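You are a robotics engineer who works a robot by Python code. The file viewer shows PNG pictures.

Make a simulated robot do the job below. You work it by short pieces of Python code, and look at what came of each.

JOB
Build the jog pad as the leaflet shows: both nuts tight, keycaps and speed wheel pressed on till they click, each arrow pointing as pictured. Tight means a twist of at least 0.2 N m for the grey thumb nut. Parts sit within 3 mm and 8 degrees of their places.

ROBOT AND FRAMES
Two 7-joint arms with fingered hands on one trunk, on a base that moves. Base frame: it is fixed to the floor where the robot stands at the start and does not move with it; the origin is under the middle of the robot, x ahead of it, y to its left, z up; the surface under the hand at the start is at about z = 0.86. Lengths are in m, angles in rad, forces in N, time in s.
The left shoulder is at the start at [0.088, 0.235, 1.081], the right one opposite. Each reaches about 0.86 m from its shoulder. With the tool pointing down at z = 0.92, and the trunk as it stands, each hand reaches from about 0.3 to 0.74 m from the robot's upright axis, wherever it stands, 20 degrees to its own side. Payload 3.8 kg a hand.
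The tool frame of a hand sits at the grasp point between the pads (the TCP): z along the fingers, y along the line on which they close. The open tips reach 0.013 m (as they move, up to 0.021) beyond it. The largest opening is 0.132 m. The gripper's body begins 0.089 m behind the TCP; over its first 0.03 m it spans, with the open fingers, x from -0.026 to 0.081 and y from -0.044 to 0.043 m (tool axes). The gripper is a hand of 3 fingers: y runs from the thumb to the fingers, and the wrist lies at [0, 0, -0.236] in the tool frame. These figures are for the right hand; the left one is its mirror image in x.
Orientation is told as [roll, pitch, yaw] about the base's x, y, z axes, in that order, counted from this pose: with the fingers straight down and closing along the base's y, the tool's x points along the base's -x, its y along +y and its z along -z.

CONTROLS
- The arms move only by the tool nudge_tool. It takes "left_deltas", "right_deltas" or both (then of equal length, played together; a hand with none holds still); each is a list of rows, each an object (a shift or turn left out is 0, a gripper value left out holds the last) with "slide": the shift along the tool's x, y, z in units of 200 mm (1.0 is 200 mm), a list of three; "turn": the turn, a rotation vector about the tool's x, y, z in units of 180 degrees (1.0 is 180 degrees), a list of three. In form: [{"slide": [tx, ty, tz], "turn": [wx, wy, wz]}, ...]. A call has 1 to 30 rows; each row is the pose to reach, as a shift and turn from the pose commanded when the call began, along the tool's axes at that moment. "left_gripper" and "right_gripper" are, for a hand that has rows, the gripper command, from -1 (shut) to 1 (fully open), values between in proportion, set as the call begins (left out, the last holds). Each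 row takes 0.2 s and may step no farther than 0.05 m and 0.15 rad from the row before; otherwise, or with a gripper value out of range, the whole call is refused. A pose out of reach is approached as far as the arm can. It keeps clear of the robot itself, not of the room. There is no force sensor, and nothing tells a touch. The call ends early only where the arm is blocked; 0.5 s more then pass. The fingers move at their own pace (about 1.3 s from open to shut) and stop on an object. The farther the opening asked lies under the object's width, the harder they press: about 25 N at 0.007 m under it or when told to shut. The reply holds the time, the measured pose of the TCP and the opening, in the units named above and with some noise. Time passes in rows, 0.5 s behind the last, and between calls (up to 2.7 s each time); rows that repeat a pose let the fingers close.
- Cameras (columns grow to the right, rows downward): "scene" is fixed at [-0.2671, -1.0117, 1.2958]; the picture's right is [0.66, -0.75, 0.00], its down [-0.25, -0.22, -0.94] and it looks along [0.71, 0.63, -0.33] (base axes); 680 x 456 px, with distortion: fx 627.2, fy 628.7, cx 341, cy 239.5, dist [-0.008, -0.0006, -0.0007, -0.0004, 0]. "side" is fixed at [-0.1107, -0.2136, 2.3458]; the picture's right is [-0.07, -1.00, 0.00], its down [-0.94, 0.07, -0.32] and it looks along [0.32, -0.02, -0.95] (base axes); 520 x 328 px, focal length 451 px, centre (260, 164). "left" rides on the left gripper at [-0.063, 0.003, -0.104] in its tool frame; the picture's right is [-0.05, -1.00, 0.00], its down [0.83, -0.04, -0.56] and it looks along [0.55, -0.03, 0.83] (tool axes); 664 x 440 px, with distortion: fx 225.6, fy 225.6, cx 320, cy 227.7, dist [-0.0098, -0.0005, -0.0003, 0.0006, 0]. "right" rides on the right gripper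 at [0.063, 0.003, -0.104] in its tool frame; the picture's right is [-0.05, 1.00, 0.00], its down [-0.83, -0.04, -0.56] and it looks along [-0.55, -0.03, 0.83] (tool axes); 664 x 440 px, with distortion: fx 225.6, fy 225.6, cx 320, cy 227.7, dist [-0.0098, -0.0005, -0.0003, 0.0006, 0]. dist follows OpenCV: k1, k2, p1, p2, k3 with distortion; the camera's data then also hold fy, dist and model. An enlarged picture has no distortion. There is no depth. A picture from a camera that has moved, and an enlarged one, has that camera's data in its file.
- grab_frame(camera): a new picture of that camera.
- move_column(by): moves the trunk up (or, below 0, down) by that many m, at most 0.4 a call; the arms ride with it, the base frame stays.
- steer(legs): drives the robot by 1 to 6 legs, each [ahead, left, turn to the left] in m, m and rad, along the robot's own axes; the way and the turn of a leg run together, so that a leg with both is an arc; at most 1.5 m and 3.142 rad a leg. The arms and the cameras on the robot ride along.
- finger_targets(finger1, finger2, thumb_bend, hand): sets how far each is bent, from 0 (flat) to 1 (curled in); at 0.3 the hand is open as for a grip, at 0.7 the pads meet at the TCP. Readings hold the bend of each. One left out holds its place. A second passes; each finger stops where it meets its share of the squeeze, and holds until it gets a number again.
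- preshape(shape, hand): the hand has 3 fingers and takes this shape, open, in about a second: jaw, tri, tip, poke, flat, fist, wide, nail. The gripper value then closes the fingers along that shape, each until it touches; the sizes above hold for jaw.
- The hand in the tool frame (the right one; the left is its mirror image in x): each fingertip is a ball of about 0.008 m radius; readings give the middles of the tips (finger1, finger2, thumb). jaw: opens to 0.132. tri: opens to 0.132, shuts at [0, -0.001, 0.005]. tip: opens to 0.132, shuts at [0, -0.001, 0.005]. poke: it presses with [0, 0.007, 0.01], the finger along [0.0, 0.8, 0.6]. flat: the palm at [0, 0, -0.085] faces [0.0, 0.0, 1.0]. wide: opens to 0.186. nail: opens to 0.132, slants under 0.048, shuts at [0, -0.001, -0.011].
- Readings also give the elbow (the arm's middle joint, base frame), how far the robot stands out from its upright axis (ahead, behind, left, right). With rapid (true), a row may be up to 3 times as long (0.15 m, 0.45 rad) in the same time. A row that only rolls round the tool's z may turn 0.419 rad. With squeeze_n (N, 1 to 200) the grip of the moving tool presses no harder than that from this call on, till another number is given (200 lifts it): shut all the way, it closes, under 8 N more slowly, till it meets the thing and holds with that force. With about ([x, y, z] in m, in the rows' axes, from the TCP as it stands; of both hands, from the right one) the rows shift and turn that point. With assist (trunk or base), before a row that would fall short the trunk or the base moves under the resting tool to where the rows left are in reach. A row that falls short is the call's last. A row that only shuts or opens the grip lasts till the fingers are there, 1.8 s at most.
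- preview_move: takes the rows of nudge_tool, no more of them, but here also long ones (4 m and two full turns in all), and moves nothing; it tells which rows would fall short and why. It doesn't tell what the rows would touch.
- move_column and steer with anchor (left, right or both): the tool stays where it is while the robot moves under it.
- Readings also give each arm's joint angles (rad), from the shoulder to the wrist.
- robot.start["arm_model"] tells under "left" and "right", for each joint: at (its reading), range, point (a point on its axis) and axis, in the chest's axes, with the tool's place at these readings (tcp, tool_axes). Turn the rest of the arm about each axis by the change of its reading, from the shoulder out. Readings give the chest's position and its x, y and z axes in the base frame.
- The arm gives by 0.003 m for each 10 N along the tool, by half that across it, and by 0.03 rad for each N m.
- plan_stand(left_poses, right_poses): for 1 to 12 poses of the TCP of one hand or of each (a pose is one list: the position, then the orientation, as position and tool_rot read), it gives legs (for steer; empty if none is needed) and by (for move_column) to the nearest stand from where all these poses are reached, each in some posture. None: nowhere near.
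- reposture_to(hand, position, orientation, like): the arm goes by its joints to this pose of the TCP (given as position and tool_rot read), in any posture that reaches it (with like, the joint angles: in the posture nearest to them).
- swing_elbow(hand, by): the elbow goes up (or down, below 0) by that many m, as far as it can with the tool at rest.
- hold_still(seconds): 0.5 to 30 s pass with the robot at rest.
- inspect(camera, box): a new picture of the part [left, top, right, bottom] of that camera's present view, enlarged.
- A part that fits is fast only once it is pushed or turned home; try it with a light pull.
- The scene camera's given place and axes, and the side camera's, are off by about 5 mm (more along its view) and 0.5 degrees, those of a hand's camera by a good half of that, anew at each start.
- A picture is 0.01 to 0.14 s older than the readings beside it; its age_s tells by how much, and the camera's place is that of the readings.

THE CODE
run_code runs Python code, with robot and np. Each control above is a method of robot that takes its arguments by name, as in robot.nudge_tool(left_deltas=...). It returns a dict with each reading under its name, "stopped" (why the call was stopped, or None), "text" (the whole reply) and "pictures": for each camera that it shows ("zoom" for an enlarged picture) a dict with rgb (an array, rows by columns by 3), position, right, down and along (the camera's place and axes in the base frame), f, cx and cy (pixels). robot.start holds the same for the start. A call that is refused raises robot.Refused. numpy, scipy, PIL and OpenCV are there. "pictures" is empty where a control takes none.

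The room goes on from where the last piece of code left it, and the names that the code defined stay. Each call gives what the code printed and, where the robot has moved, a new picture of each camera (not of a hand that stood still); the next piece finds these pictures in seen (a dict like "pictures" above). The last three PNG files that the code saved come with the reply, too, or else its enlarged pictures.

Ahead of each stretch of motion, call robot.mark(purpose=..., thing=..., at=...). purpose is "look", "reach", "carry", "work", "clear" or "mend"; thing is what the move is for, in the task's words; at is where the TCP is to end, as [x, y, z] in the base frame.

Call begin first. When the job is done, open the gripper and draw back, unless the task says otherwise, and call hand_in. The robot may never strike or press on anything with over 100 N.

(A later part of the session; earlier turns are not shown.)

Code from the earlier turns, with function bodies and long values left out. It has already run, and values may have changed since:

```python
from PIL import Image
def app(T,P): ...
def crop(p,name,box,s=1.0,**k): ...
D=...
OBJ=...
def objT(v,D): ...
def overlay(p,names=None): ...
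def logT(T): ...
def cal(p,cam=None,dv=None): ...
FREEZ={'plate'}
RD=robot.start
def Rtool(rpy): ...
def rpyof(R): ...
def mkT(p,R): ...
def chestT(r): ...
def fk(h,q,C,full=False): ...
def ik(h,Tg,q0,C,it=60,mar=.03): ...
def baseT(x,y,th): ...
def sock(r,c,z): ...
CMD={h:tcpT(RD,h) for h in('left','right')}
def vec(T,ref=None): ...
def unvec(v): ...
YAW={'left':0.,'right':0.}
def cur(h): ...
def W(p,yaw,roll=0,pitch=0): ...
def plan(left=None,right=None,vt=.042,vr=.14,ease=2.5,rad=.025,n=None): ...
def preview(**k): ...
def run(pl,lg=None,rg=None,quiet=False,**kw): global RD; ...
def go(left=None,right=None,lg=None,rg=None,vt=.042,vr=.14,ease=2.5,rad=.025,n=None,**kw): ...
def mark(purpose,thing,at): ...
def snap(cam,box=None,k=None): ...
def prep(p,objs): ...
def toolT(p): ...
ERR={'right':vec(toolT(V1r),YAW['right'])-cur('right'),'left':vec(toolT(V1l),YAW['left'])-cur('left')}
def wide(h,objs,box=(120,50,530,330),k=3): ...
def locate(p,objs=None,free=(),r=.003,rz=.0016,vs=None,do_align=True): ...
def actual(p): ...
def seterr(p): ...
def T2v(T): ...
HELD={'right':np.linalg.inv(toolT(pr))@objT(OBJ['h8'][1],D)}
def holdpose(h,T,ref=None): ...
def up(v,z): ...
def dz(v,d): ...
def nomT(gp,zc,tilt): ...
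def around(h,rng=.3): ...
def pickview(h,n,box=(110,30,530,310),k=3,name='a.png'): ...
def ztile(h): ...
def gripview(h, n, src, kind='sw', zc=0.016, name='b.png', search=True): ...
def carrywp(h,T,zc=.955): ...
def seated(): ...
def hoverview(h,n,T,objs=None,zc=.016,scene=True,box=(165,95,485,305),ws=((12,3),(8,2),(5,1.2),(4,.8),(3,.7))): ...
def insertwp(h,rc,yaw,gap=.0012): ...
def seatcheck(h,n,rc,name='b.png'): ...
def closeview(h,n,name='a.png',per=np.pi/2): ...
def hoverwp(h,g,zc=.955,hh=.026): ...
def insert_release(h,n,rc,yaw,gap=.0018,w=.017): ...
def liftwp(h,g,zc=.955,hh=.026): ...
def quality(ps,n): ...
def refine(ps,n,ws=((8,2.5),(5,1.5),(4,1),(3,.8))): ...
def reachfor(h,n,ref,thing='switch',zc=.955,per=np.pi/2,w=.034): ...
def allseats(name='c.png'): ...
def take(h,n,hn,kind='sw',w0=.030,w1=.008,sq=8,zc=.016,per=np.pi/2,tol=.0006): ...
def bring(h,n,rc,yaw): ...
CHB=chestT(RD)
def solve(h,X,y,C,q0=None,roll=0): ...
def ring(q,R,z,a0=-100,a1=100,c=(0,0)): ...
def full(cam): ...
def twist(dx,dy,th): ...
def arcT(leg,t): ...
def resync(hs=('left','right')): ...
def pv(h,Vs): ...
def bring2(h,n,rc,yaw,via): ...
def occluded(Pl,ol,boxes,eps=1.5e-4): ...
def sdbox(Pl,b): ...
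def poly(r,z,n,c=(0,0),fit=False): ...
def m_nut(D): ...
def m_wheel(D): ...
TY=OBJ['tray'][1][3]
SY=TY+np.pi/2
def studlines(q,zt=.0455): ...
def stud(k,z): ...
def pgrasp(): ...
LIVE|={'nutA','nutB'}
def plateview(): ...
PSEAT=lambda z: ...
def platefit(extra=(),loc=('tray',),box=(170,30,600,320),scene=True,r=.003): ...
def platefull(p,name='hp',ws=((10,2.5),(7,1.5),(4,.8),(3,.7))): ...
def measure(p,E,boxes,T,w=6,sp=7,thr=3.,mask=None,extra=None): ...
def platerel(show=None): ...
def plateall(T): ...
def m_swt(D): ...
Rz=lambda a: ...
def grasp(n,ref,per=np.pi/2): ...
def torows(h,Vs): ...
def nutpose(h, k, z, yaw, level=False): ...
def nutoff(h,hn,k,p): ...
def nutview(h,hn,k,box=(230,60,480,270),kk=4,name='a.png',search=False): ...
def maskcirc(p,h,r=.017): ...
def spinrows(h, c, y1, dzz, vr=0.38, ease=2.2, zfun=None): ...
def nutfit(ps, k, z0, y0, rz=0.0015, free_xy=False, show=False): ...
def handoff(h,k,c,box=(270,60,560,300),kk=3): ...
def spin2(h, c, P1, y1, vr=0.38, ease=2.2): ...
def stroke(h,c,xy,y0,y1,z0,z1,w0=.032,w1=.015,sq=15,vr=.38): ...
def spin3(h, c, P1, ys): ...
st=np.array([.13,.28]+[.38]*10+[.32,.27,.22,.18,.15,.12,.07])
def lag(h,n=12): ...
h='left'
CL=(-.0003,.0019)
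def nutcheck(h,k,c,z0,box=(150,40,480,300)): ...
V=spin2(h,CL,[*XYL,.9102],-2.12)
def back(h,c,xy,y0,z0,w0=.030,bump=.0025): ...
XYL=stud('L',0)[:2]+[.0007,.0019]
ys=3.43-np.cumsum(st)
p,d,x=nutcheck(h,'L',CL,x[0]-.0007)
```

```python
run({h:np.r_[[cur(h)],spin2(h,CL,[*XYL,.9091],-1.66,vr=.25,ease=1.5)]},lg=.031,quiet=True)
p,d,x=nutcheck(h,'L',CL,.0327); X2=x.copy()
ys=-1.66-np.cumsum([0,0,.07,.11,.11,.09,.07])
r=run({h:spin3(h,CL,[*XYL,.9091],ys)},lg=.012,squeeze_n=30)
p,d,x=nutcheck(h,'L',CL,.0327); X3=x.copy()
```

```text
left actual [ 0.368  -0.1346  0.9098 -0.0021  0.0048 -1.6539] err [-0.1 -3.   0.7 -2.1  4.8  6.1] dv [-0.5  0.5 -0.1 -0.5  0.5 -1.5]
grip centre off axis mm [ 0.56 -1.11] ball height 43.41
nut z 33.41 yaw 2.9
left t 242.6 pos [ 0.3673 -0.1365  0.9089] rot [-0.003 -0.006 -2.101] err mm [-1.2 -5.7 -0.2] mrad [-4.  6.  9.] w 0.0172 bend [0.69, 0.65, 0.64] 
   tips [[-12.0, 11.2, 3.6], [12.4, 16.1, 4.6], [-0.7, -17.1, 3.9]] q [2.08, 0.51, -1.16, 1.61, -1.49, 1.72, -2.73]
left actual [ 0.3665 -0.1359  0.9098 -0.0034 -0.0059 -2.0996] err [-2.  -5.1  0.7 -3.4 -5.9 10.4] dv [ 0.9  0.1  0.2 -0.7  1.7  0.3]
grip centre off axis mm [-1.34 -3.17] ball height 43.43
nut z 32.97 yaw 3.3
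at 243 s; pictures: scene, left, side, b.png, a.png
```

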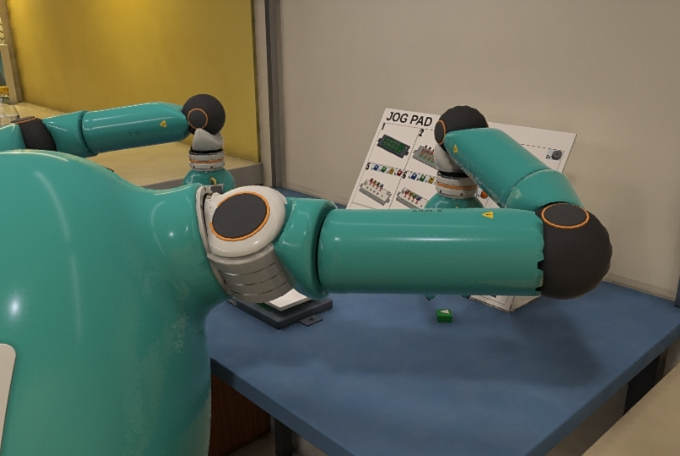

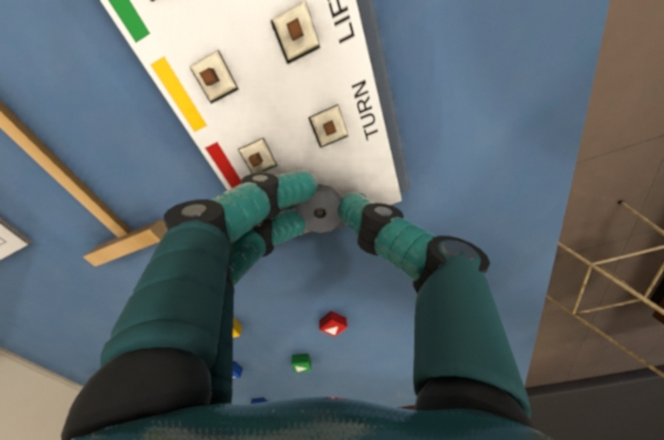

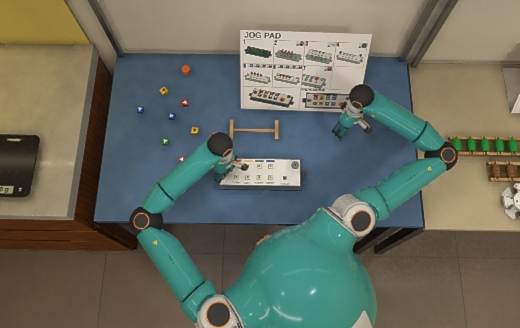

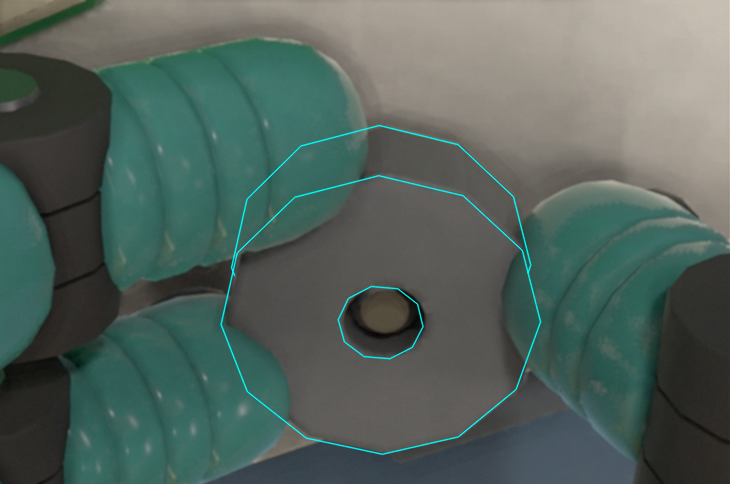

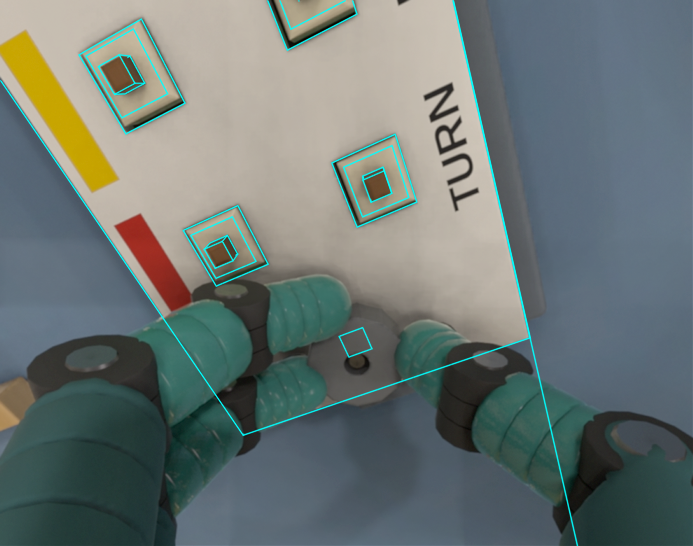

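```python
A3=actual(p); r0=RD
r=go(left=[dz(cur(h),.008)],vt=.003,ease=1.5)
p,d,x=nutcheck(h,'L',CL,.0327); A4=actual(p); print('hand rose mm',(A4-A3)[:3]*1e3)
```

```text
left t 243.6 pos [ 0.367  -0.1353  0.9115] rot [-0.007 -0.009 -2.107] err mm [-1.5 -4.5 -5.6] mrad [-4. 11.  3.] w 0.0168 bend [0.68, 0.65, 0.64] 
   tips [[-12.0, 11.8, 3.7], [12.4, 16.1, 4.6], [-0.7, -17.1, 3.9]] q [2.09, 0.51, -1.16, 1.61, -1.49, 1.73, -2.74]
left actual [ 0.3664 -0.1357  0.9111 -0.0066 -0.0103 -2.1042] err [ -2.1  -4.9  -6.   -6.6 -10.3   5.8] dv [-0.4 -0.6 -1.3  1.   0.1  0.6]
grip centre off axis mm [-1.45 -3.02] ball height 44.69
nut z 32.59 yaw 3.4
hand rose mm [-0.0852  0.1674  1.2659]
at 244 s; pictures: scene, side, b.png, a.png
```

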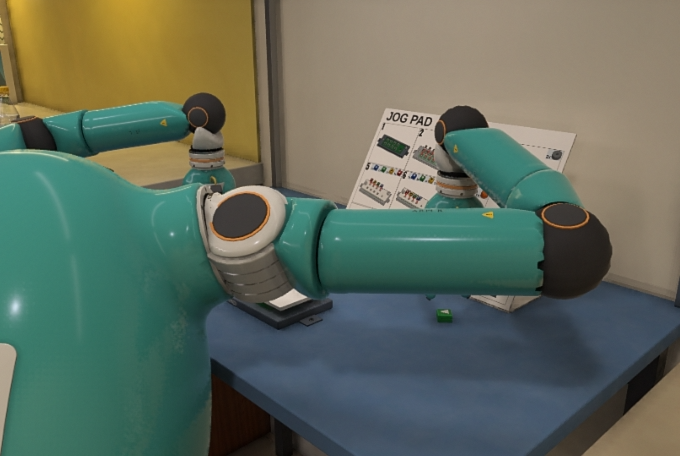

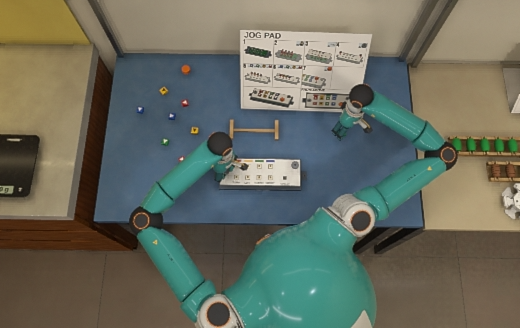

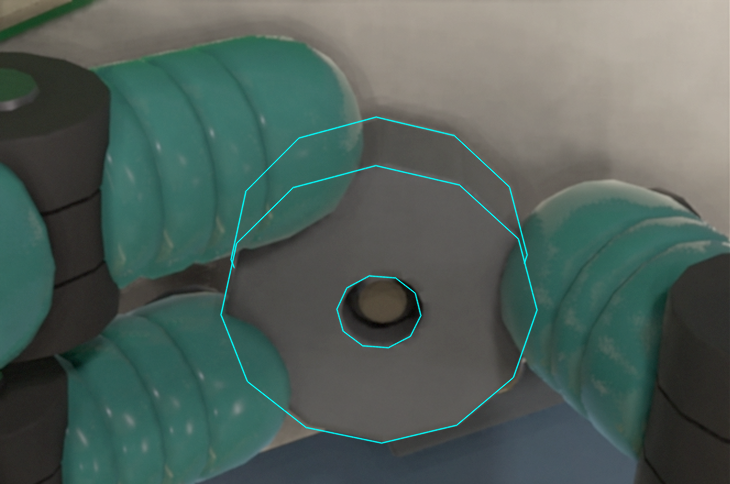

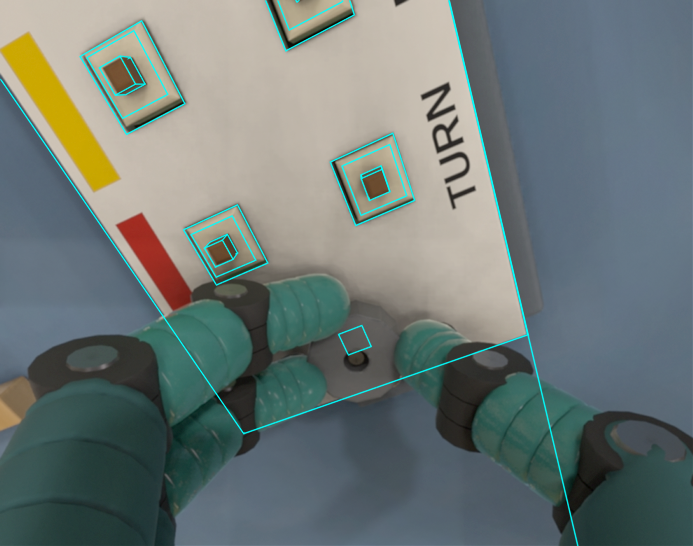

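```python
OBJ['nutL']=['nut',np.array([*stud('L',0)[:2],.0328,X3[1]])]; LIVE.add('nutL'); FREEZ.add('nutL')
print(CHB if 'CHB' in globals() else None); print(np.linalg.inv(baseT(*RD['robot x, y, heading']))@chestT(RD))
CB=np.linalg.inv(baseT(*RD['robot x, y, heading']))@chestT(RD)
JOBS=[('re1',(0,0),SY-np.pi),('ye1',(0,1),SY-np.pi),('bl1',(0,3),SY),('re2',(1,0),SY),('ye2',(1,1),SY),('gr1',(1,2),SY),('bl2',(1,3),SY)]
def capyaw(rc): return TY+np.pi*rc[0]
def pickyaw(n,rc,yp): return yp+((OBJ[n][1][3]-capyaw(rc)+np.pi)%(2*np.pi)-np.pi)
def testC(b,verbose=False):
    C=baseT(*b)@CB; q=np.array([2.0,1.0,-1.1,2.1,-1.3,1.6,0.]); worst=[]
    L=[]
    for n,rc,yp in JOBS: L+=[(n,[*OBJ[n][1][:2],.876],pickyaw(n,rc,yp)),(rc,sock(*rc,.052),yp)]
    L+=[('wheel',[.792,-.003,.877],SY-.5),('S',stud('S',.055),SY-.5)]
    for nm,X,y in L:
        q0=q.copy(); y0=rpyof(fk('left',q0,C)[:3,:3])[2]
        q,e=solve('left',X,y,C,q0=q0)
        if verbose: print(nm,round(np.degrees(y)),np.round(q,2),round(e,4))
        worst.append((e,q[3],abs(q[6])))
    return np.max(worst,0)
for b in ([0,-.03,-.65],[-.01,-.03,-.5],[-.01,-.08,-.4],[-.01,-.12,-.25],[-.015,-.16,-.1],[0,0,-.5],[0,.02,-.4],[-.01,-.05,-.3]):
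    print(b,np.round(testC(b),3))
```

```text
[[ 0.8927  0.      0.4507  0.0407]
 [ 0.      1.      0.     -0.0002]
 [-0.4507  0.      0.8927  1.0743]
 [ 0.      0.      0.      1.    ]]
[[ 0.8854 -0.      0.4649  0.044 ]
 [ 0.0001  1.     -0.0002  0.0038]
 [-0.4649  0.0002  0.8854  1.0647]
 [ 0.      0.      0.      1.    ]]
[0, -0.03, -0.65] [0.248 2.453 2.317]
[-0.01, -0.03, -0.5] [0.101 2.409 2.184]
[-0.01, -0.08, -0.4] [0.121 2.393 2.071]
[-0.01, -0.12, -0.25] [0.034 2.307 1.97 ]
[-0.015, -0.16, -0.1] [0.124 2.185 1.849]
[0, 0, -0.5] [0.    2.389 2.289]
[0, 0.02, -0.4] [0.025 2.259 2.291]
[-0.01, -0.05, -0.3] [0.037 2.267 2.101]
at 244 s; pictures: none, as the robot has not moved
```

```python
def solve2(h,X,y,C,q0,y0):
    T0=fk(h,q0,C); q=q0; n=int(max(4,np.linalg.norm(T0[:3,3]-X)/.04,abs(y-y0)/.25))
    for t in np.linspace(0,1,n+1)[1:]: q,e=ik(h,mkT(T0[:3,3]*(1-t)+np.array(X)*t,Rtool([0,0,y0*(1-t)+y*t])),q,C,it=12 if t<1 else 80,mar=.06)
    return q,e
def testC(b,verbose=False):
    C=baseT(*b)@CB; q=np.array(RD['left_joint angles']); y0=YAW['left']+b[2]-.627; worst=[]; L=[]
    for n,rc,yp in JOBS: L+=[(n,[*OBJ[n][1][:2],.876],pickyaw(n,rc,yp)),(rc,sock(*rc,.052),yp)]
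    L+=[('wheel',[.792,-.003,.877],SY-.5),('S',stud('S',.055),SY-.5)]
    for nm,X,y in L:
        q,e=solve2('left',np.array(X),y,C,q,y0); y0=y
        if verbose: print(nm,round(np.degrees(y)),np.round(q,2),round(e,4))
        worst.append((e,q[3],abs(q[6]),-q[3],abs(q[5])))
    return np.round(np.max(worst,0),3)
for b in ([-.01,-.08,-.4],[-.012,-.12,-.25],[-.015,-.16,-.1],[-.02,-.2,0],[0,0,-.4],[-.005,-.05,-.3],[0,0,-.2]):
    print(b,testC(b))
testC([-.012,-.12,-.25],True)
```

```text
[-0.01, -0.08, -0.4] [ 0.121  2.394  2.067 -0.095  1.947]
[-0.012, -0.12, -0.25] [ 0.123  2.3    1.961 -0.095  1.947]
[-0.015, -0.16, -0.1] [ 0.124  2.184  1.849 -0.095  1.921]
[-0.02, -0.2, 0] [ 0.222  1.993  2.552 -0.095  1.947]
[0, 0, -0.4] [ 0.019  2.3    2.262 -0.439  1.711]
[-0.005, -0.05, -0.3] [ 0.082  2.283  2.118 -0.095  1.856]
[0, 0, -0.2] [ 0.062  2.109  2.172 -0.395  1.71 ]
re1 9 [ 1.87  1.15 -1.19  1.33 -1.52  1.64 -0.54] 0.0
(0, 0) -95 [ 2.    0.87 -1.11  2.06 -1.4   1.71 -1.32] 0.0
ye1 37 [ 1.87  1.14 -1.21  1.   -1.53  1.64 -0.39] 0.0001
(0, 1) -95 [ 2.04  0.75 -1.13  1.96 -1.42  1.71 -1.31] 0.0
bl1 -9 [ 1.78  1.36 -1.15  1.62 -1.48  1.61 -0.8 ] 0.0
(0, 3) 85 [ 2.16  0.55 -1.24  1.71 -1.41  1.64  1.81] 0.0
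re2 116 [ 1.83  1.54 -1.19  2.3  -1.39  1.51  1.91] 0.0
(1, 0) 85 [ 2.08  0.87 -1.18  2.18 -1.35  1.63  1.95] 0.0
ye2 82 [ 1.85  1.27 -1.18  1.84 -1.46  1.6   1.11] 0.0
(1, 1) 85 [ 2.1   0.75 -1.18  2.07 -1.37  1.64  1.96] 0.0
gr1 71 [ 1.7   1.62 -1.1   2.05 -1.41  1.53  0.78] 0.0
(1, 2) 85 [ 2.12  0.63 -1.19  1.95 -1.4   1.66  1.96] 0.0
bl2 78 [ 1.7   1.5  -1.13  1.42 -1.46  1.59  0.37] 0.0
(1, 3) 85 [ 2.14  0.51 -1.19  1.82 -1.42  1.67  1.94] 0.0
wheel 56 [ 2.06  0.61 -1.3   0.09 -1.59  1.62 -0.41] 0.04
S 56 [ 2.42 -0.32 -0.98  0.09 -1.72  1.95  0.59] 0.1226
at 244 s; pictures: none, as the robot has not moved
```

```python
for th in (-.5,-.62,-.75):
    for y in (-.03,.01,.05):
        b=[.093*y,y,th]; print(np.round(b,3),testC(b), app(baseT(*b)@CB,[.029,.2423,.002]).round(3))
poses=[[*OBJ[n][1][:2],.876,0,0,pickyaw(n,rc,yp)] for n,rc,yp in JOBS if n in('re2','bl2','ye1')]+[[*sock(*rc,.052),0,0,SY] for rc in((1,0),(0,0),(1,3))]+[[.792,-.003,.877,0,0,1.],[*stud('S',.055),0,0,1.]]
print(robot.plan_stand(left_poses=[[float(v) for v in p_] for p_ in poses])['text'][:400])
```

```text
[-0.003 -0.03  -0.5  ] [ 0.     2.432  2.208 -0.445  1.726] [0.177 0.152 1.053]
[ 0.001  0.01  -0.5  ] [ 0.074  2.373  2.311 -0.095  1.888] [0.181 0.192 1.053]
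[ 0.005  0.05  -0.5  ] [ 0.044  2.296  2.386 -0.095  1.82 ] [0.185 0.232 1.053]
[-0.003 -0.03  -0.62 ] [ 0.261  2.453  2.286 -0.807  1.947] [0.198 0.129 1.053]
[ 0.001  0.01  -0.62 ] [ 0.     2.453  2.36  -0.725  1.937] [0.201 0.169 1.053]
[ 0.005  0.05  -0.62 ] [ 0.     2.403  2.419 -0.623  1.722] [0.205 0.209 1.053]
[-0.003 -0.03  -0.75 ] [ 0.188  2.453  2.143 -0.676  1.717] [0.217 0.102 1.053]
[ 0.001  0.01  -0.75 ] [ 0.24   2.453  2.28  -0.654  1.715] [0.22  0.142 1.053]
[ 0.005  0.05  -0.75 ] [ 0.004  2.453  2.503 -0.894  1.947] [0.224 0.182 1.053]
legs: [[0.225, 0.225, 0.0], [0.0, 0.0, -1.571]]
by: 0.1
at 244 s; pictures: scene, side
```

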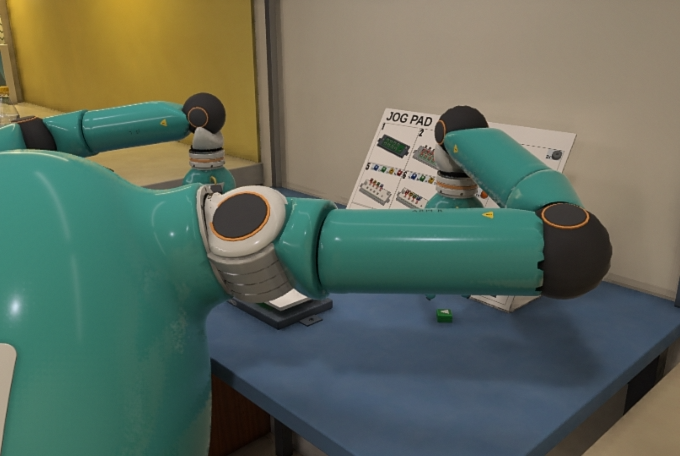

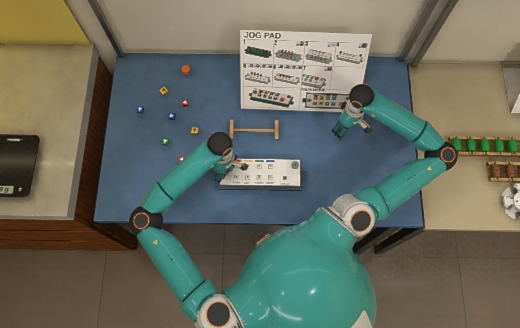

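```python
BC=[.002,.02,-.58]; print(testC(BC))
BB=RD['robot x, y, heading']; M=baseT(*BB)@np.linalg.inv(baseT(*BC))
yp=pickyaw('re1',(0,0),SY-np.pi); pk=vec(M@unvec(W([*OBJ['re1'][1][:2],.98],yp)),yp+BB[2]-BC[2]); print(pk)
c0=cur(h); wp=[dz(c0,.032)+[0,0,0,0,0,.05],up(c0,.98)+[-.03,.06,0,0,0,.5],pk]
pl=plan(left=wp,ease=3,rad=.03); pl['left']=np.r_[[c0],pl['left']]; print(np.round(pl['left'],3)[[0,1,2,3,4,5,6,-1]],len(pl['left']))
pv(h,pl['left'][:30])
```

```text
[ 0.     2.425  2.348 -0.6    1.726]
[0.217  0.2604 0.98   0.     0.     1.372 ]
[[ 0.369 -0.131  0.917  0.     0.    -2.11 ]
 [ 0.369 -0.131  0.928  0.     0.    -2.093]
 [ 0.366 -0.125  0.948  0.     0.    -2.024]
 [ 0.358 -0.109  0.96   0.     0.    -1.895]
 [ 0.348 -0.091  0.97   0.     0.    -1.757]
 [ 0.34  -0.073  0.976  0.     0.    -1.619]
 [ 0.334 -0.057  0.979  0.     0.    -1.482]
 [ 0.217  0.26   0.98   0.     0.     1.372]] 29
every row is in reach
at 244 s; pictures: scene, side
```

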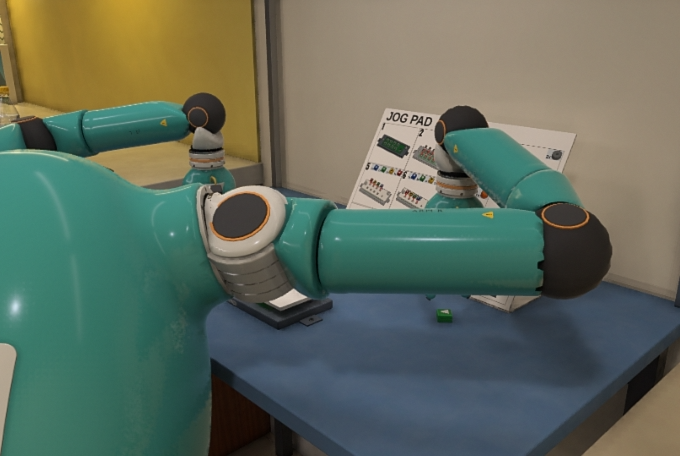

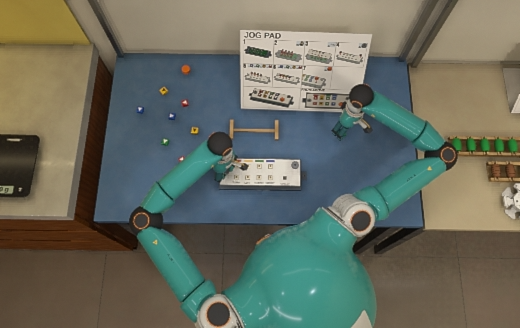

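```python
pl['left'][1,5]=c0[5]
mark('clear','grey thumb nut',pk); r=run(pl,lg=.034)
h='right'; n='gr2'
p=pickview(h,n,box=(130,40,520,320))
zz=snap(h,[290,155,370,210]); crop(cal(prep(zz,[n])),'b.png',[0,0,664,440],s=1.4,step=0)
```

```text
left t 250.7 pos [0.2156 0.2591 0.9813] rot [-0.004  0.     1.376] err mm [-1.4 -1.3  1.3] mrad [-1. -4.  4.] w 0.0337 bend [0.6, 0.6, 0.6] 
   tips [[-12.4, 23.8, 4.0], [12.1, 25.2, 5.0], [0.2, -25.4, 3.9]] q [2.12, 1.43, -1.34, 1.51, -1.32, 1.74, -0.24]
right actual [ 0.4846 -0.5534  0.9136  0.0279  0.0019  0.6599] err [-0.6 -2.8  1.7 -3.5  1.9 -2.7] dv [ 0.2 -0.2 -0.4  0.6  0.4  0.1]
  fit gr2 (106, 106, np.float64(0.15)) align (array([-0.0006, -0.0002,  0.0008]), np.float64(2.632869159365635))
at 251 s; pictures: scene, left, side, a.png, b.png
```

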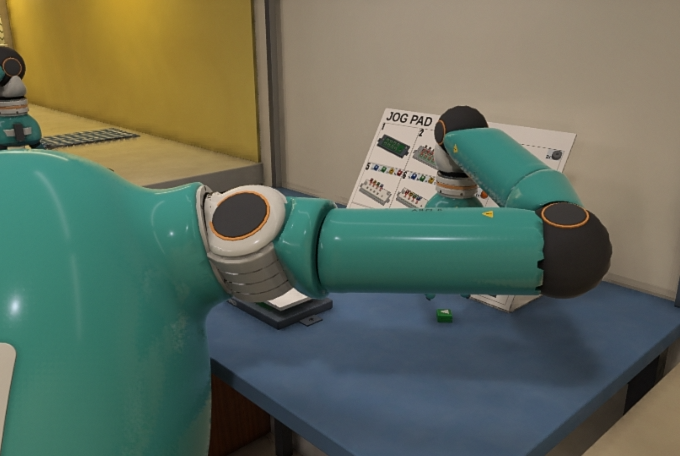

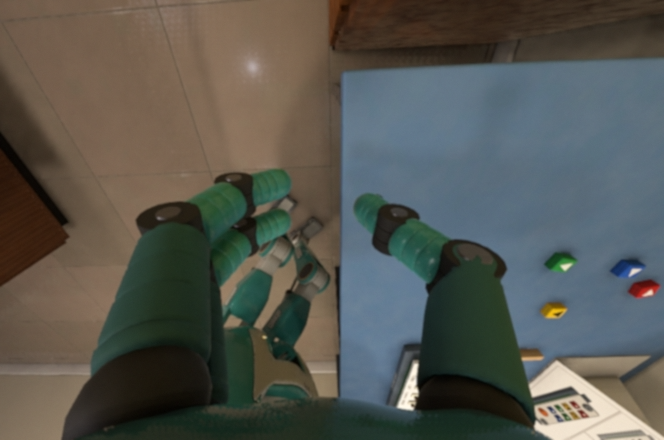

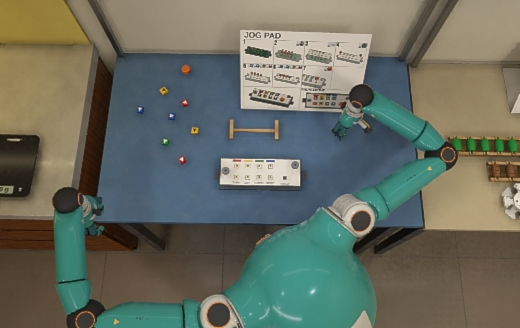

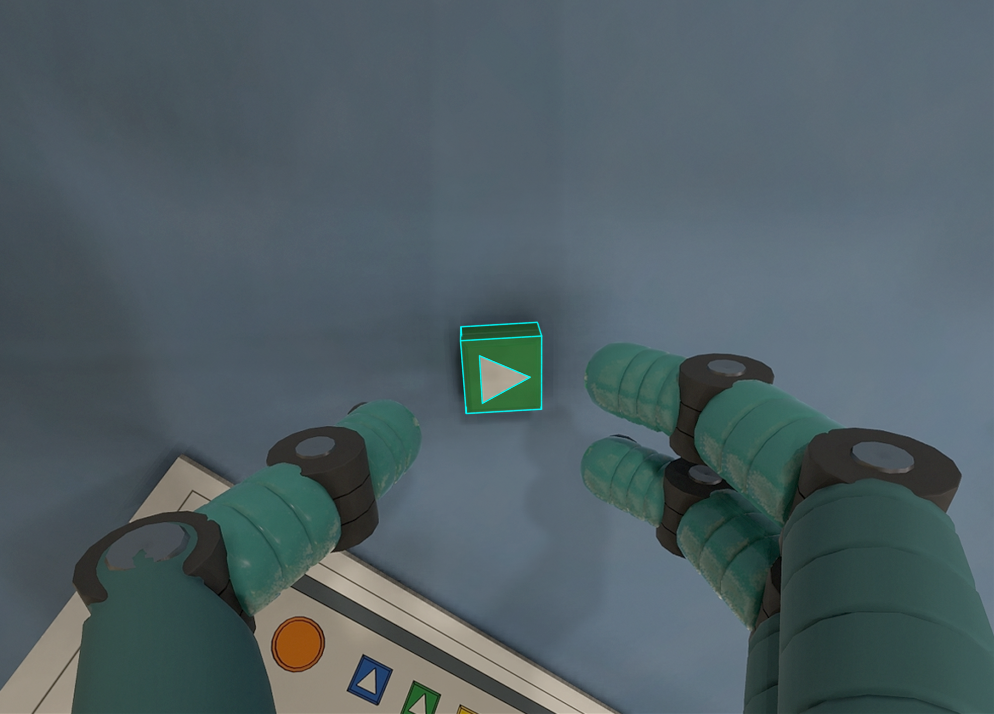

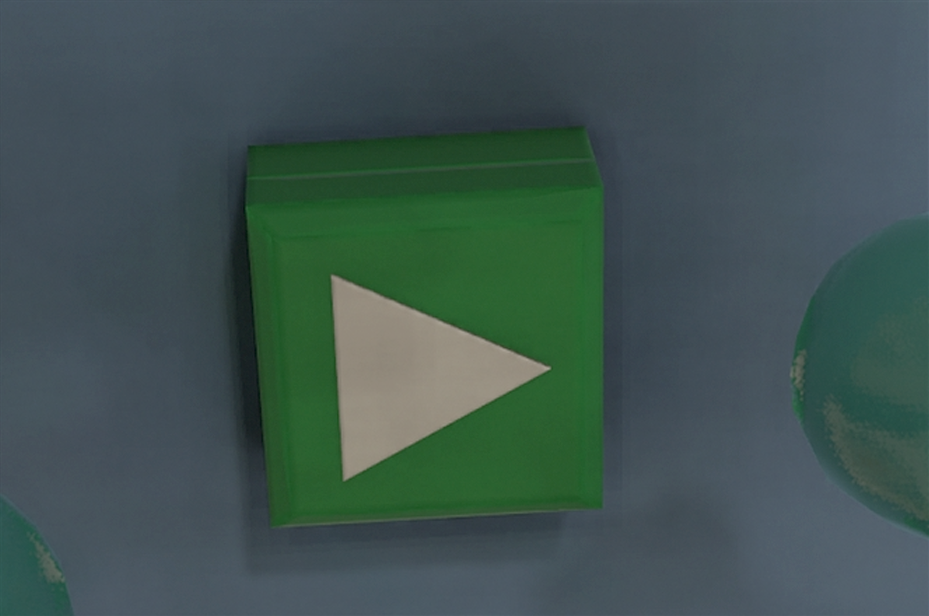

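```python
z=snap('right',[215,255,375,400]); Image.fromarray(z['rgb']).rotate(180).resize((z['rgb'].shape[1]*2,z['rgb'].shape[0]*2),Image.LANCZOS).save('a.png')
z=snap('side',[235,25,365,112]); Image.fromarray(z['rgb']).resize((z['rgb'].shape[1]*2,z['rgb'].shape[0]*2),Image.LANCZOS).save('b.png')
z=snap('side',[215,145,305,200]); Image.fromarray(z['rgb']).resize((z['rgb'].shape[1]*2,z['rgb'].shape[0]*2),Image.LANCZOS).save('c.png')
```

```text
at 251 s; pictures: a.png, b.png, c.png
```

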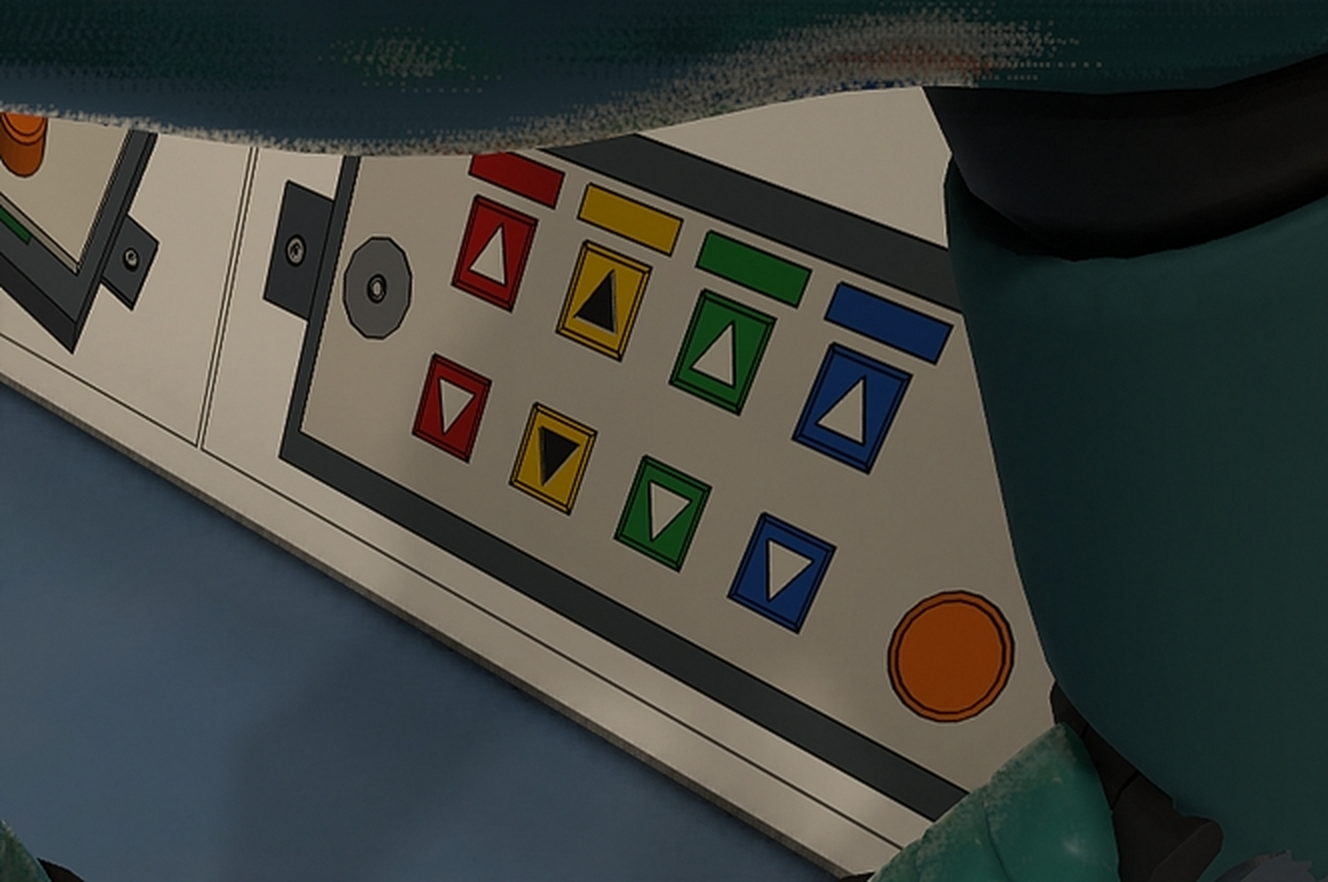

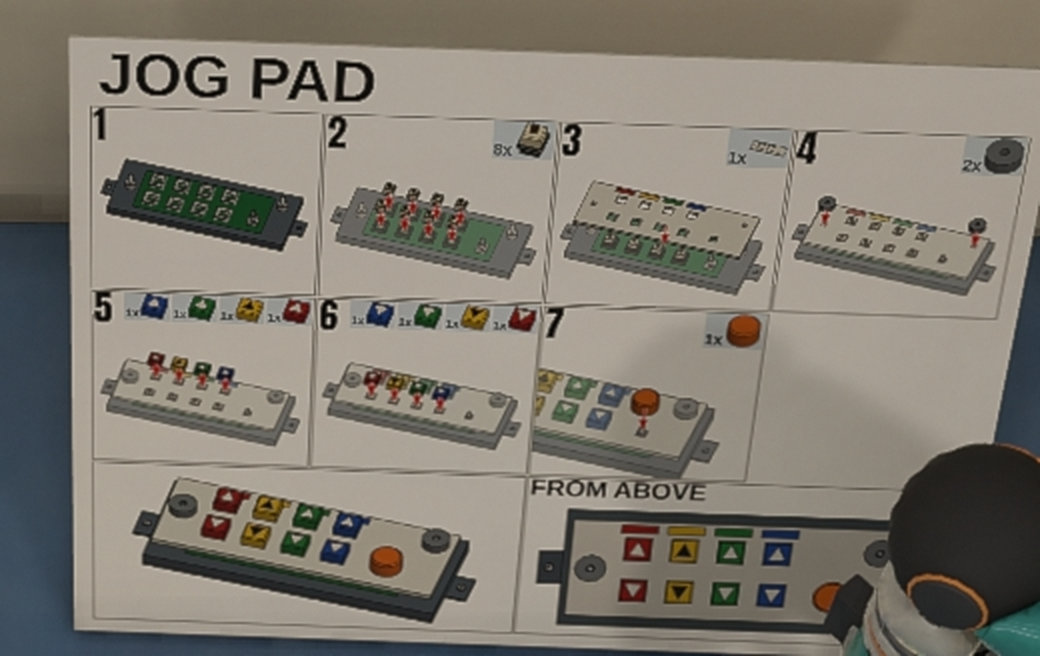

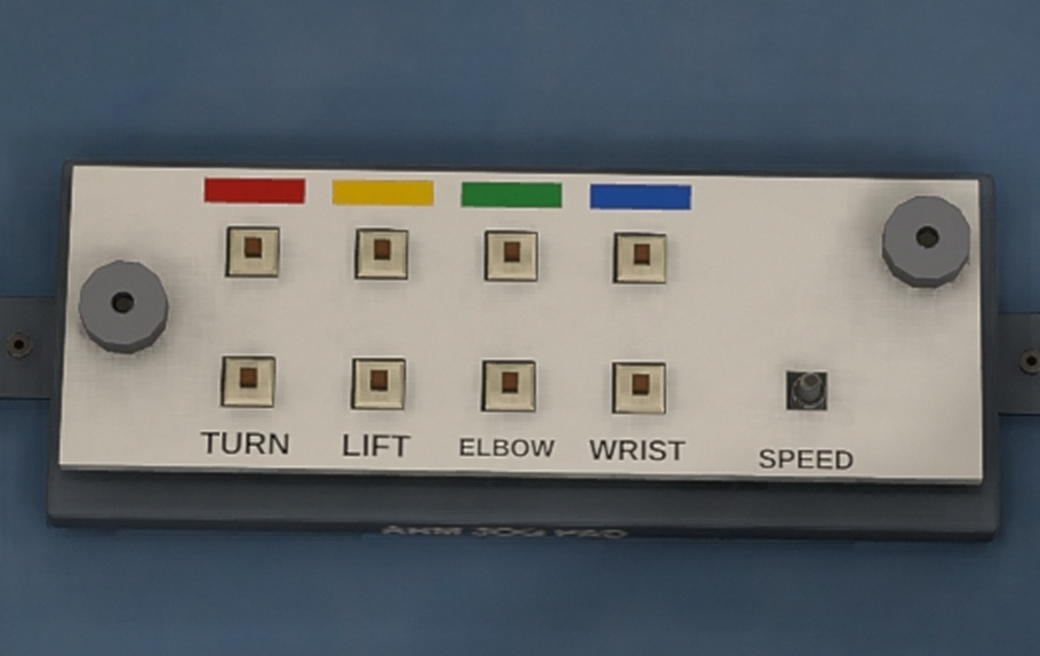

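```python
def takecap(h,n,hn,w0=.033,w1=.017,sq=12,kind='cap',per=np.pi/2,zc=.010,tol=.0007):
    k=dict(left='lg',right='rg')[h]; g=grasp(n,YAW[h],per); e=ERR[h].copy(); e[3:]*=.3; e[:3]*=.85
    go(**{h:[g-e],k:w0},vt=.009,ease=2)
    zz,g,d=closeview(h,n,per=per)
    if np.abs(d[:3]).max()>.003: print('FAR OFF'); return None
    a=cur(h)
    if abs(d[0])>tol or abs(d[1])>.0012 or abs(d[2])>.0009:
        a=a+np.r_[CMD[h][:3,:3]@d[:3]*.75,0,0,0]; go(**{h:[a]},n=1,quiet=True)
    go(**{h:[a],k:w1},n=1,squeeze_n=sq); LIVE.discard(n)
    src=np.linalg.inv(unvec(g))@objT(OBJ[n][1],D)
    return gripview(h,hn,src,kind=kind,zc=zc,name='b.png')
mark('reach','green keycap',grasp(n,YAW[h]))
zz=takecap(h,n,'hg2')
```

```text
right t 252.3 pos [ 0.4858 -0.5504  0.8764] rot [0.03  0.001 0.662] err mm [ 0.2 -2.3  2. ] mrad [-3. -0. -1.] w 0.0335 bend [0.6, 0.6, 0.59] 
   tips [[12.3, 24.5, 6.6], [-11.7, 25.8, 5.1], [0.0, -25.8, 4.0]] q [-0.52, 1.43, 1.12, 2.16, -1.44, 1.68, 1.91]
right actual [ 0.4861 -0.5504  0.8762  0.0296  0.0039  0.6617] err [ 0.5 -2.3  1.8 -2.9  4.4 -1.7] dv [-0.1 -0.4 -0.5  0.8 -0.2 -0. ]
right to grasp, tool axes mm/mrad [ 0.9  0.5  0.4 -1.8 -3.8 -1. ]
right t 254.0 pos [ 0.4846 -0.5481  0.8752] rot [0.03  0.001 0.662] err mm [-0.3  0.1  1.1] mrad [-3. -0. -1.] w 0.0205 bend [0.66, 0.66, 0.63] 
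   tips [[12.5, 16.1, 5.5], [-12.3, 16.1, 4.8], [0.2, -18.9, 2.8]] q [-0.52, 1.43, 1.12, 2.17, -1.44, 1.67, 1.92]
right hg2 [np.float64(0.37)] grip point mm [ 0.34 -1.06  3.5 ], yaw/tilt-y/tilt-x deg [90.4 -0.5 -1.8]
at 254 s; pictures: scene, right, side, a.png, b.png
```

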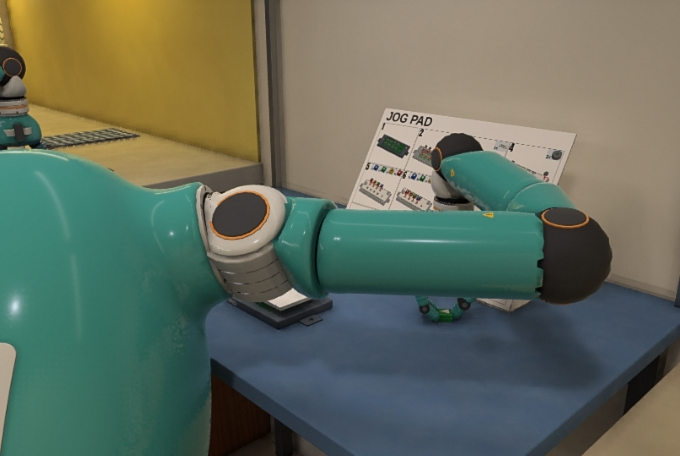

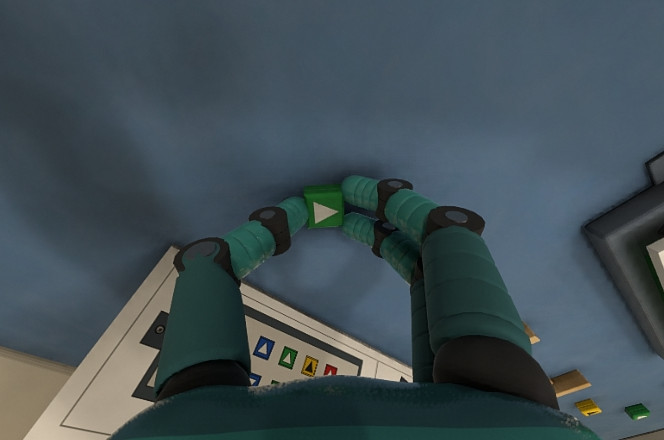

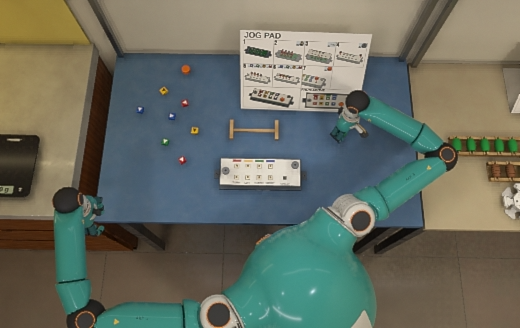

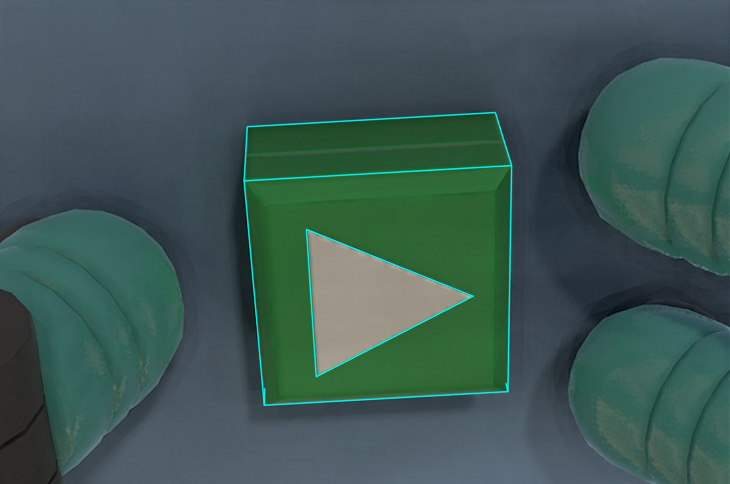

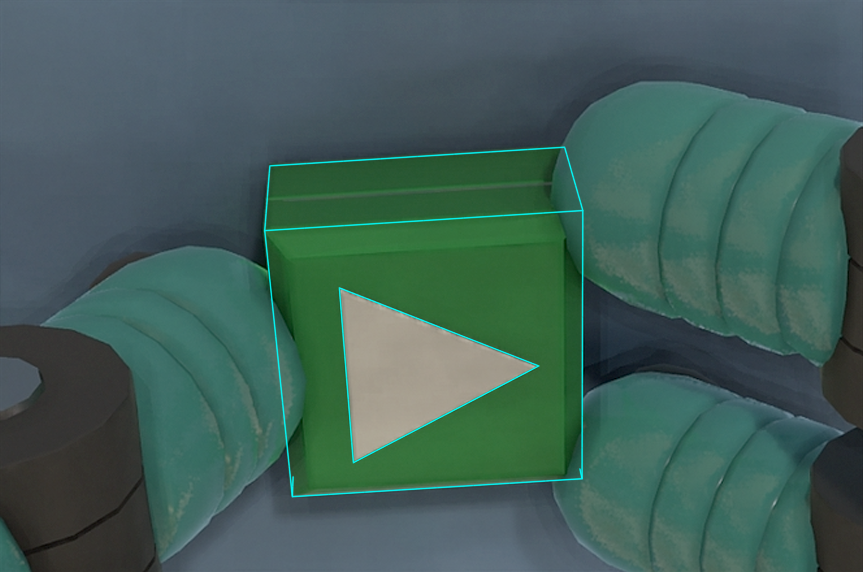

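```python
def capT(rc,z):
    s=OBJ['s%d%d'%rc][1]; return objT([s[0],s[1],z,capyaw(rc)],D)
def landm(): return ['plate']+[n for n in seated()]+[n for n in LIVE if n[0]=='k']
def capoff(h,hn,T,p):
    H=toolT(p)@HELD[h]; OBJ[hn][1]=T2v(H); d=H[:3,3]-T[:3,3]; er=T[:3,:3]@logT(np.linalg.inv(T)@H)[3:]
    print(hn,'bottom off mm',(d[:2]*1e3).round(2),'height',round((H[2,3]-D['zt'])*1e3,2),'rot deg',np.degrees(er).round(2)); return H
def capview(h,hn,T,box=None,kk=3,search=False,kind='cap',zc=.010):
    box=box or (130,30,520,310)
    p=wide(h,landm(),box=box,k=kk); maskcirc(p,h); locate(p,r=.003); seterr(p)
    zz=gripview(h,hn,HELD[h],kind=kind,zc=zc,name='b.png',search=search); H=capoff(h,hn,T,p)
    crop(cal(p),'a.png',[0,0,p['rgb'].shape[1],p['rgb'].shape[0]],lines=overlay(cal(p),landm()+[hn]),step=0,s=.75); return p,H
rc=(0,2); T=capT(rc,.048); tg=holdpose(h,T,4.62); print(tg); e=np.r_[-.0003,-.0021,.0017,0,0,0]; tg-=e; c0=cur(h)
wp=[np.r_[c0[:2],.945,c0[3:5],c0[5]+.45],np.r_[tg[:2],.945,tg[3:5],tg[5]-.08],tg]
r=preview(right=wp,ease=3,rad=.025)
pl=plan(right=wp,ease=3,rad=.025,vr=.146); print(len(pl[h]))
if 'every row' in r['text']:
    mark('carry','green keycap',holdpose(h,capT(rc,.036),4.62)); run(pl)
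    p,H=capview(h,'hg2',T)
```

```text
[ 0.3799 -0.249   0.9229  0.0321  0.0095  4.614 ]
{'right': 31} every row is in reach
right fingertips at the last pose, as now bent (base frame): [[0.397, -0.237, 0.927], [0.394, -0.261, 0.927], [0.361, -0.245, 0.928]]
30
right t 260.4 pos [ 0.3802 -0.2478  0.9214] rot [ 0.029  0.013 -1.664] err mm [-0.  -0.9  0.2] mrad [4. 3. 5.] w 0.02 bend [0.66, 0.65, 0.63] 
   tips [[12.5, 16.1, 5.5], [-12.3, 16.1, 4.8], [0.3, -17.7, 2.9]] q [-0.61, 2.45, 1.35, 2.15, -1.19, 1.33, -1.15]
right actual [ 0.3785 -0.2487  0.922   0.0269  0.0158  4.618 ] err [-1.7 -1.9  0.8 -5.2  6.4  4. ] dv [-0.3  0.  -0.6  0.9  0.1 -2.5]
right hg2 [np.float64(0.28)] grip point mm [ 0.51 -0.87  3.43], yaw/tilt-y/tilt-x deg [90.6 -0.1 -1.9]
hg2 bottom off mm [-1.29  0.56] height 47.19 rot deg [0.86 0.27 0.46]
at 260 s; pictures: scene, right, side, b.png, a.png
```

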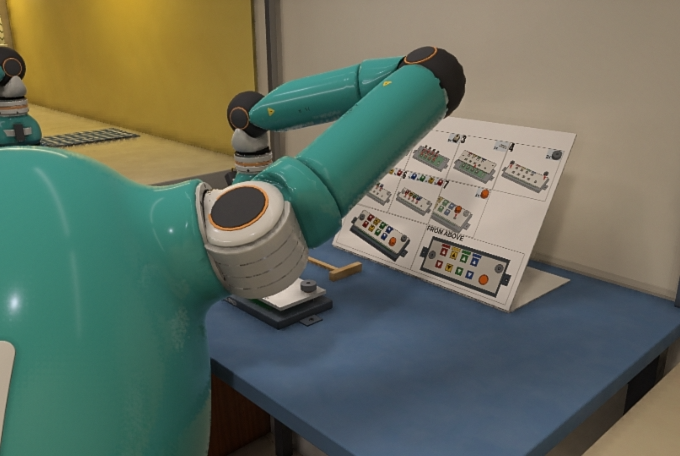

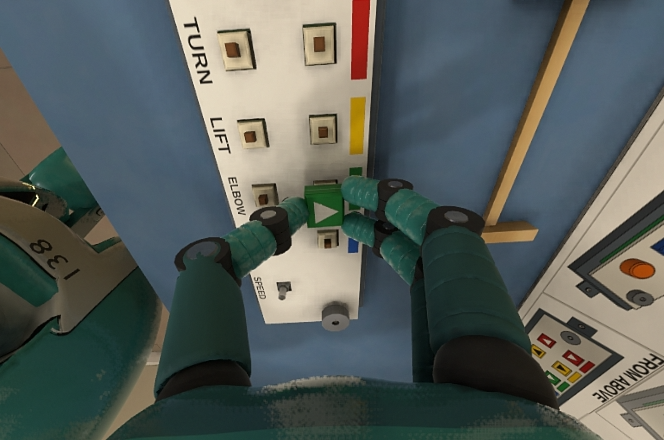

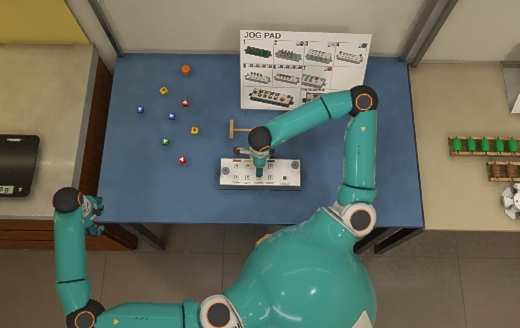

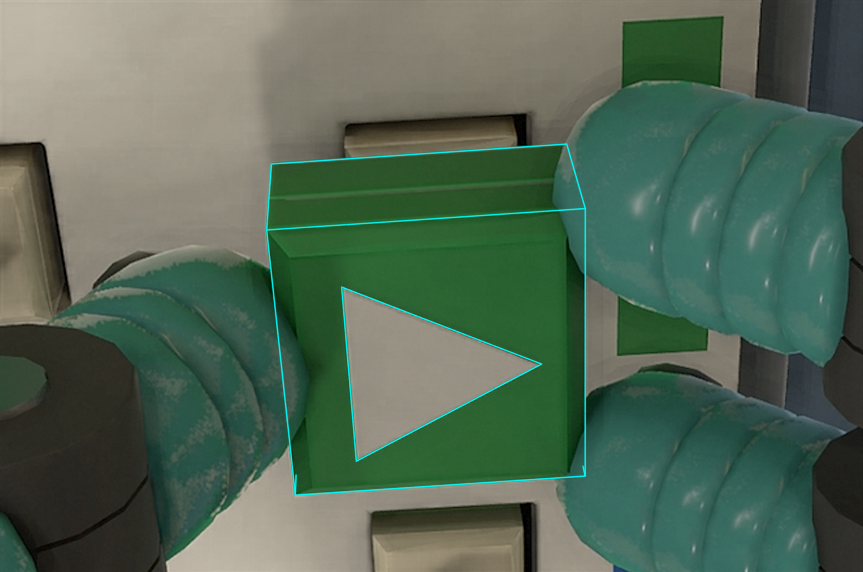

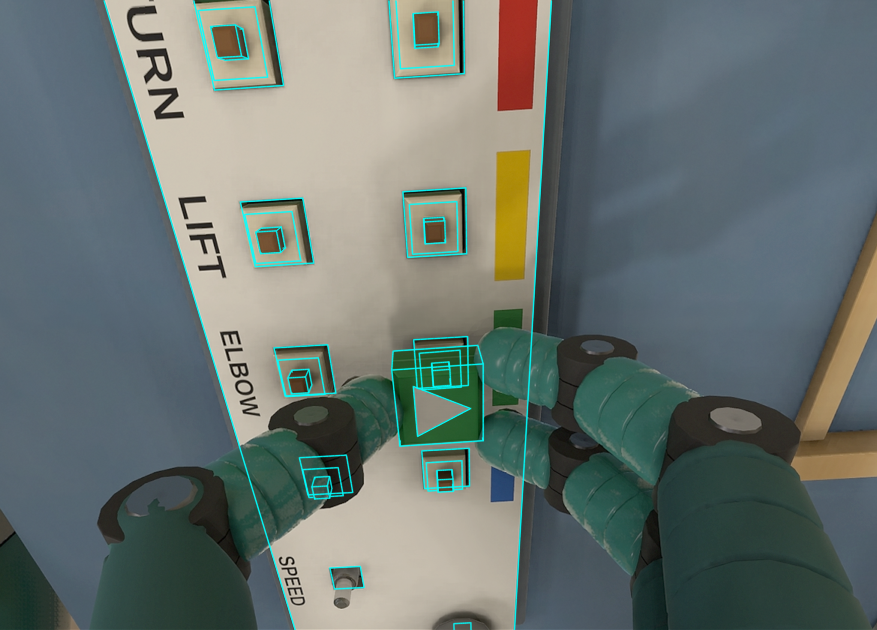

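```python
def stepto(h,H,T,z,gain=.6,rg=.7,vt=.003):
    a=cur(h); b=vec(T@np.linalg.inv(HELD[h]),YAW[h]); act=vec(H@np.linalg.inv(HELD[h]),YAW[h])
    dr=(b-act)[3:]*rg; v=a.copy(); v[3:]+=dr
    bp=lambda v:(unvec(v)@HELD[h])[:3,3]
    v[:3]+=bp(a)-bp(v); v[:2]+=(T[:2,3]-H[:2,3])*gain; v[2]+=z+D['zt']-H[2,3]; return v
go(right=[stepto(h,H,T,.0432,gain=.5)],vt=.003,ease=1.5)
p,H=capview(h,'hg2',T)
```

```text
right t 261.2 pos [ 0.38   -0.2463  0.9176] rot [ 0.042  0.002 -1.674] err mm [-0.8  0.7  0.4] mrad [ 2. -6.  1.] w 0.02 bend [0.66, 0.65, 0.63] 
   tips [[12.5, 16.1, 5.5], [-12.3, 16.1, 4.8], [0.3, -17.7, 2.9]] q [-0.61, 2.47, 1.34, 2.15, -1.2, 1.34, -1.13]
right actual [ 0.3796 -0.2484  0.9182  0.0389  0.0025  4.6084] err [-1.3 -1.4  1.   2.5  3.1  0.1] dv [-1.1  0.8 -0.4  0.8 -1.5 -2.1]
right hg2 [np.float64(0.39)] grip point mm [ 0.36 -0.86  3.68], yaw/tilt-y/tilt-x deg [90.5 -0.4 -1.6]
hg2 bottom off mm [-0.04  0.48] height 43.12 rot deg [-0.28 -0.58 -0.14]
at 261 s; pictures: scene, right, side, b.png, a.png
```

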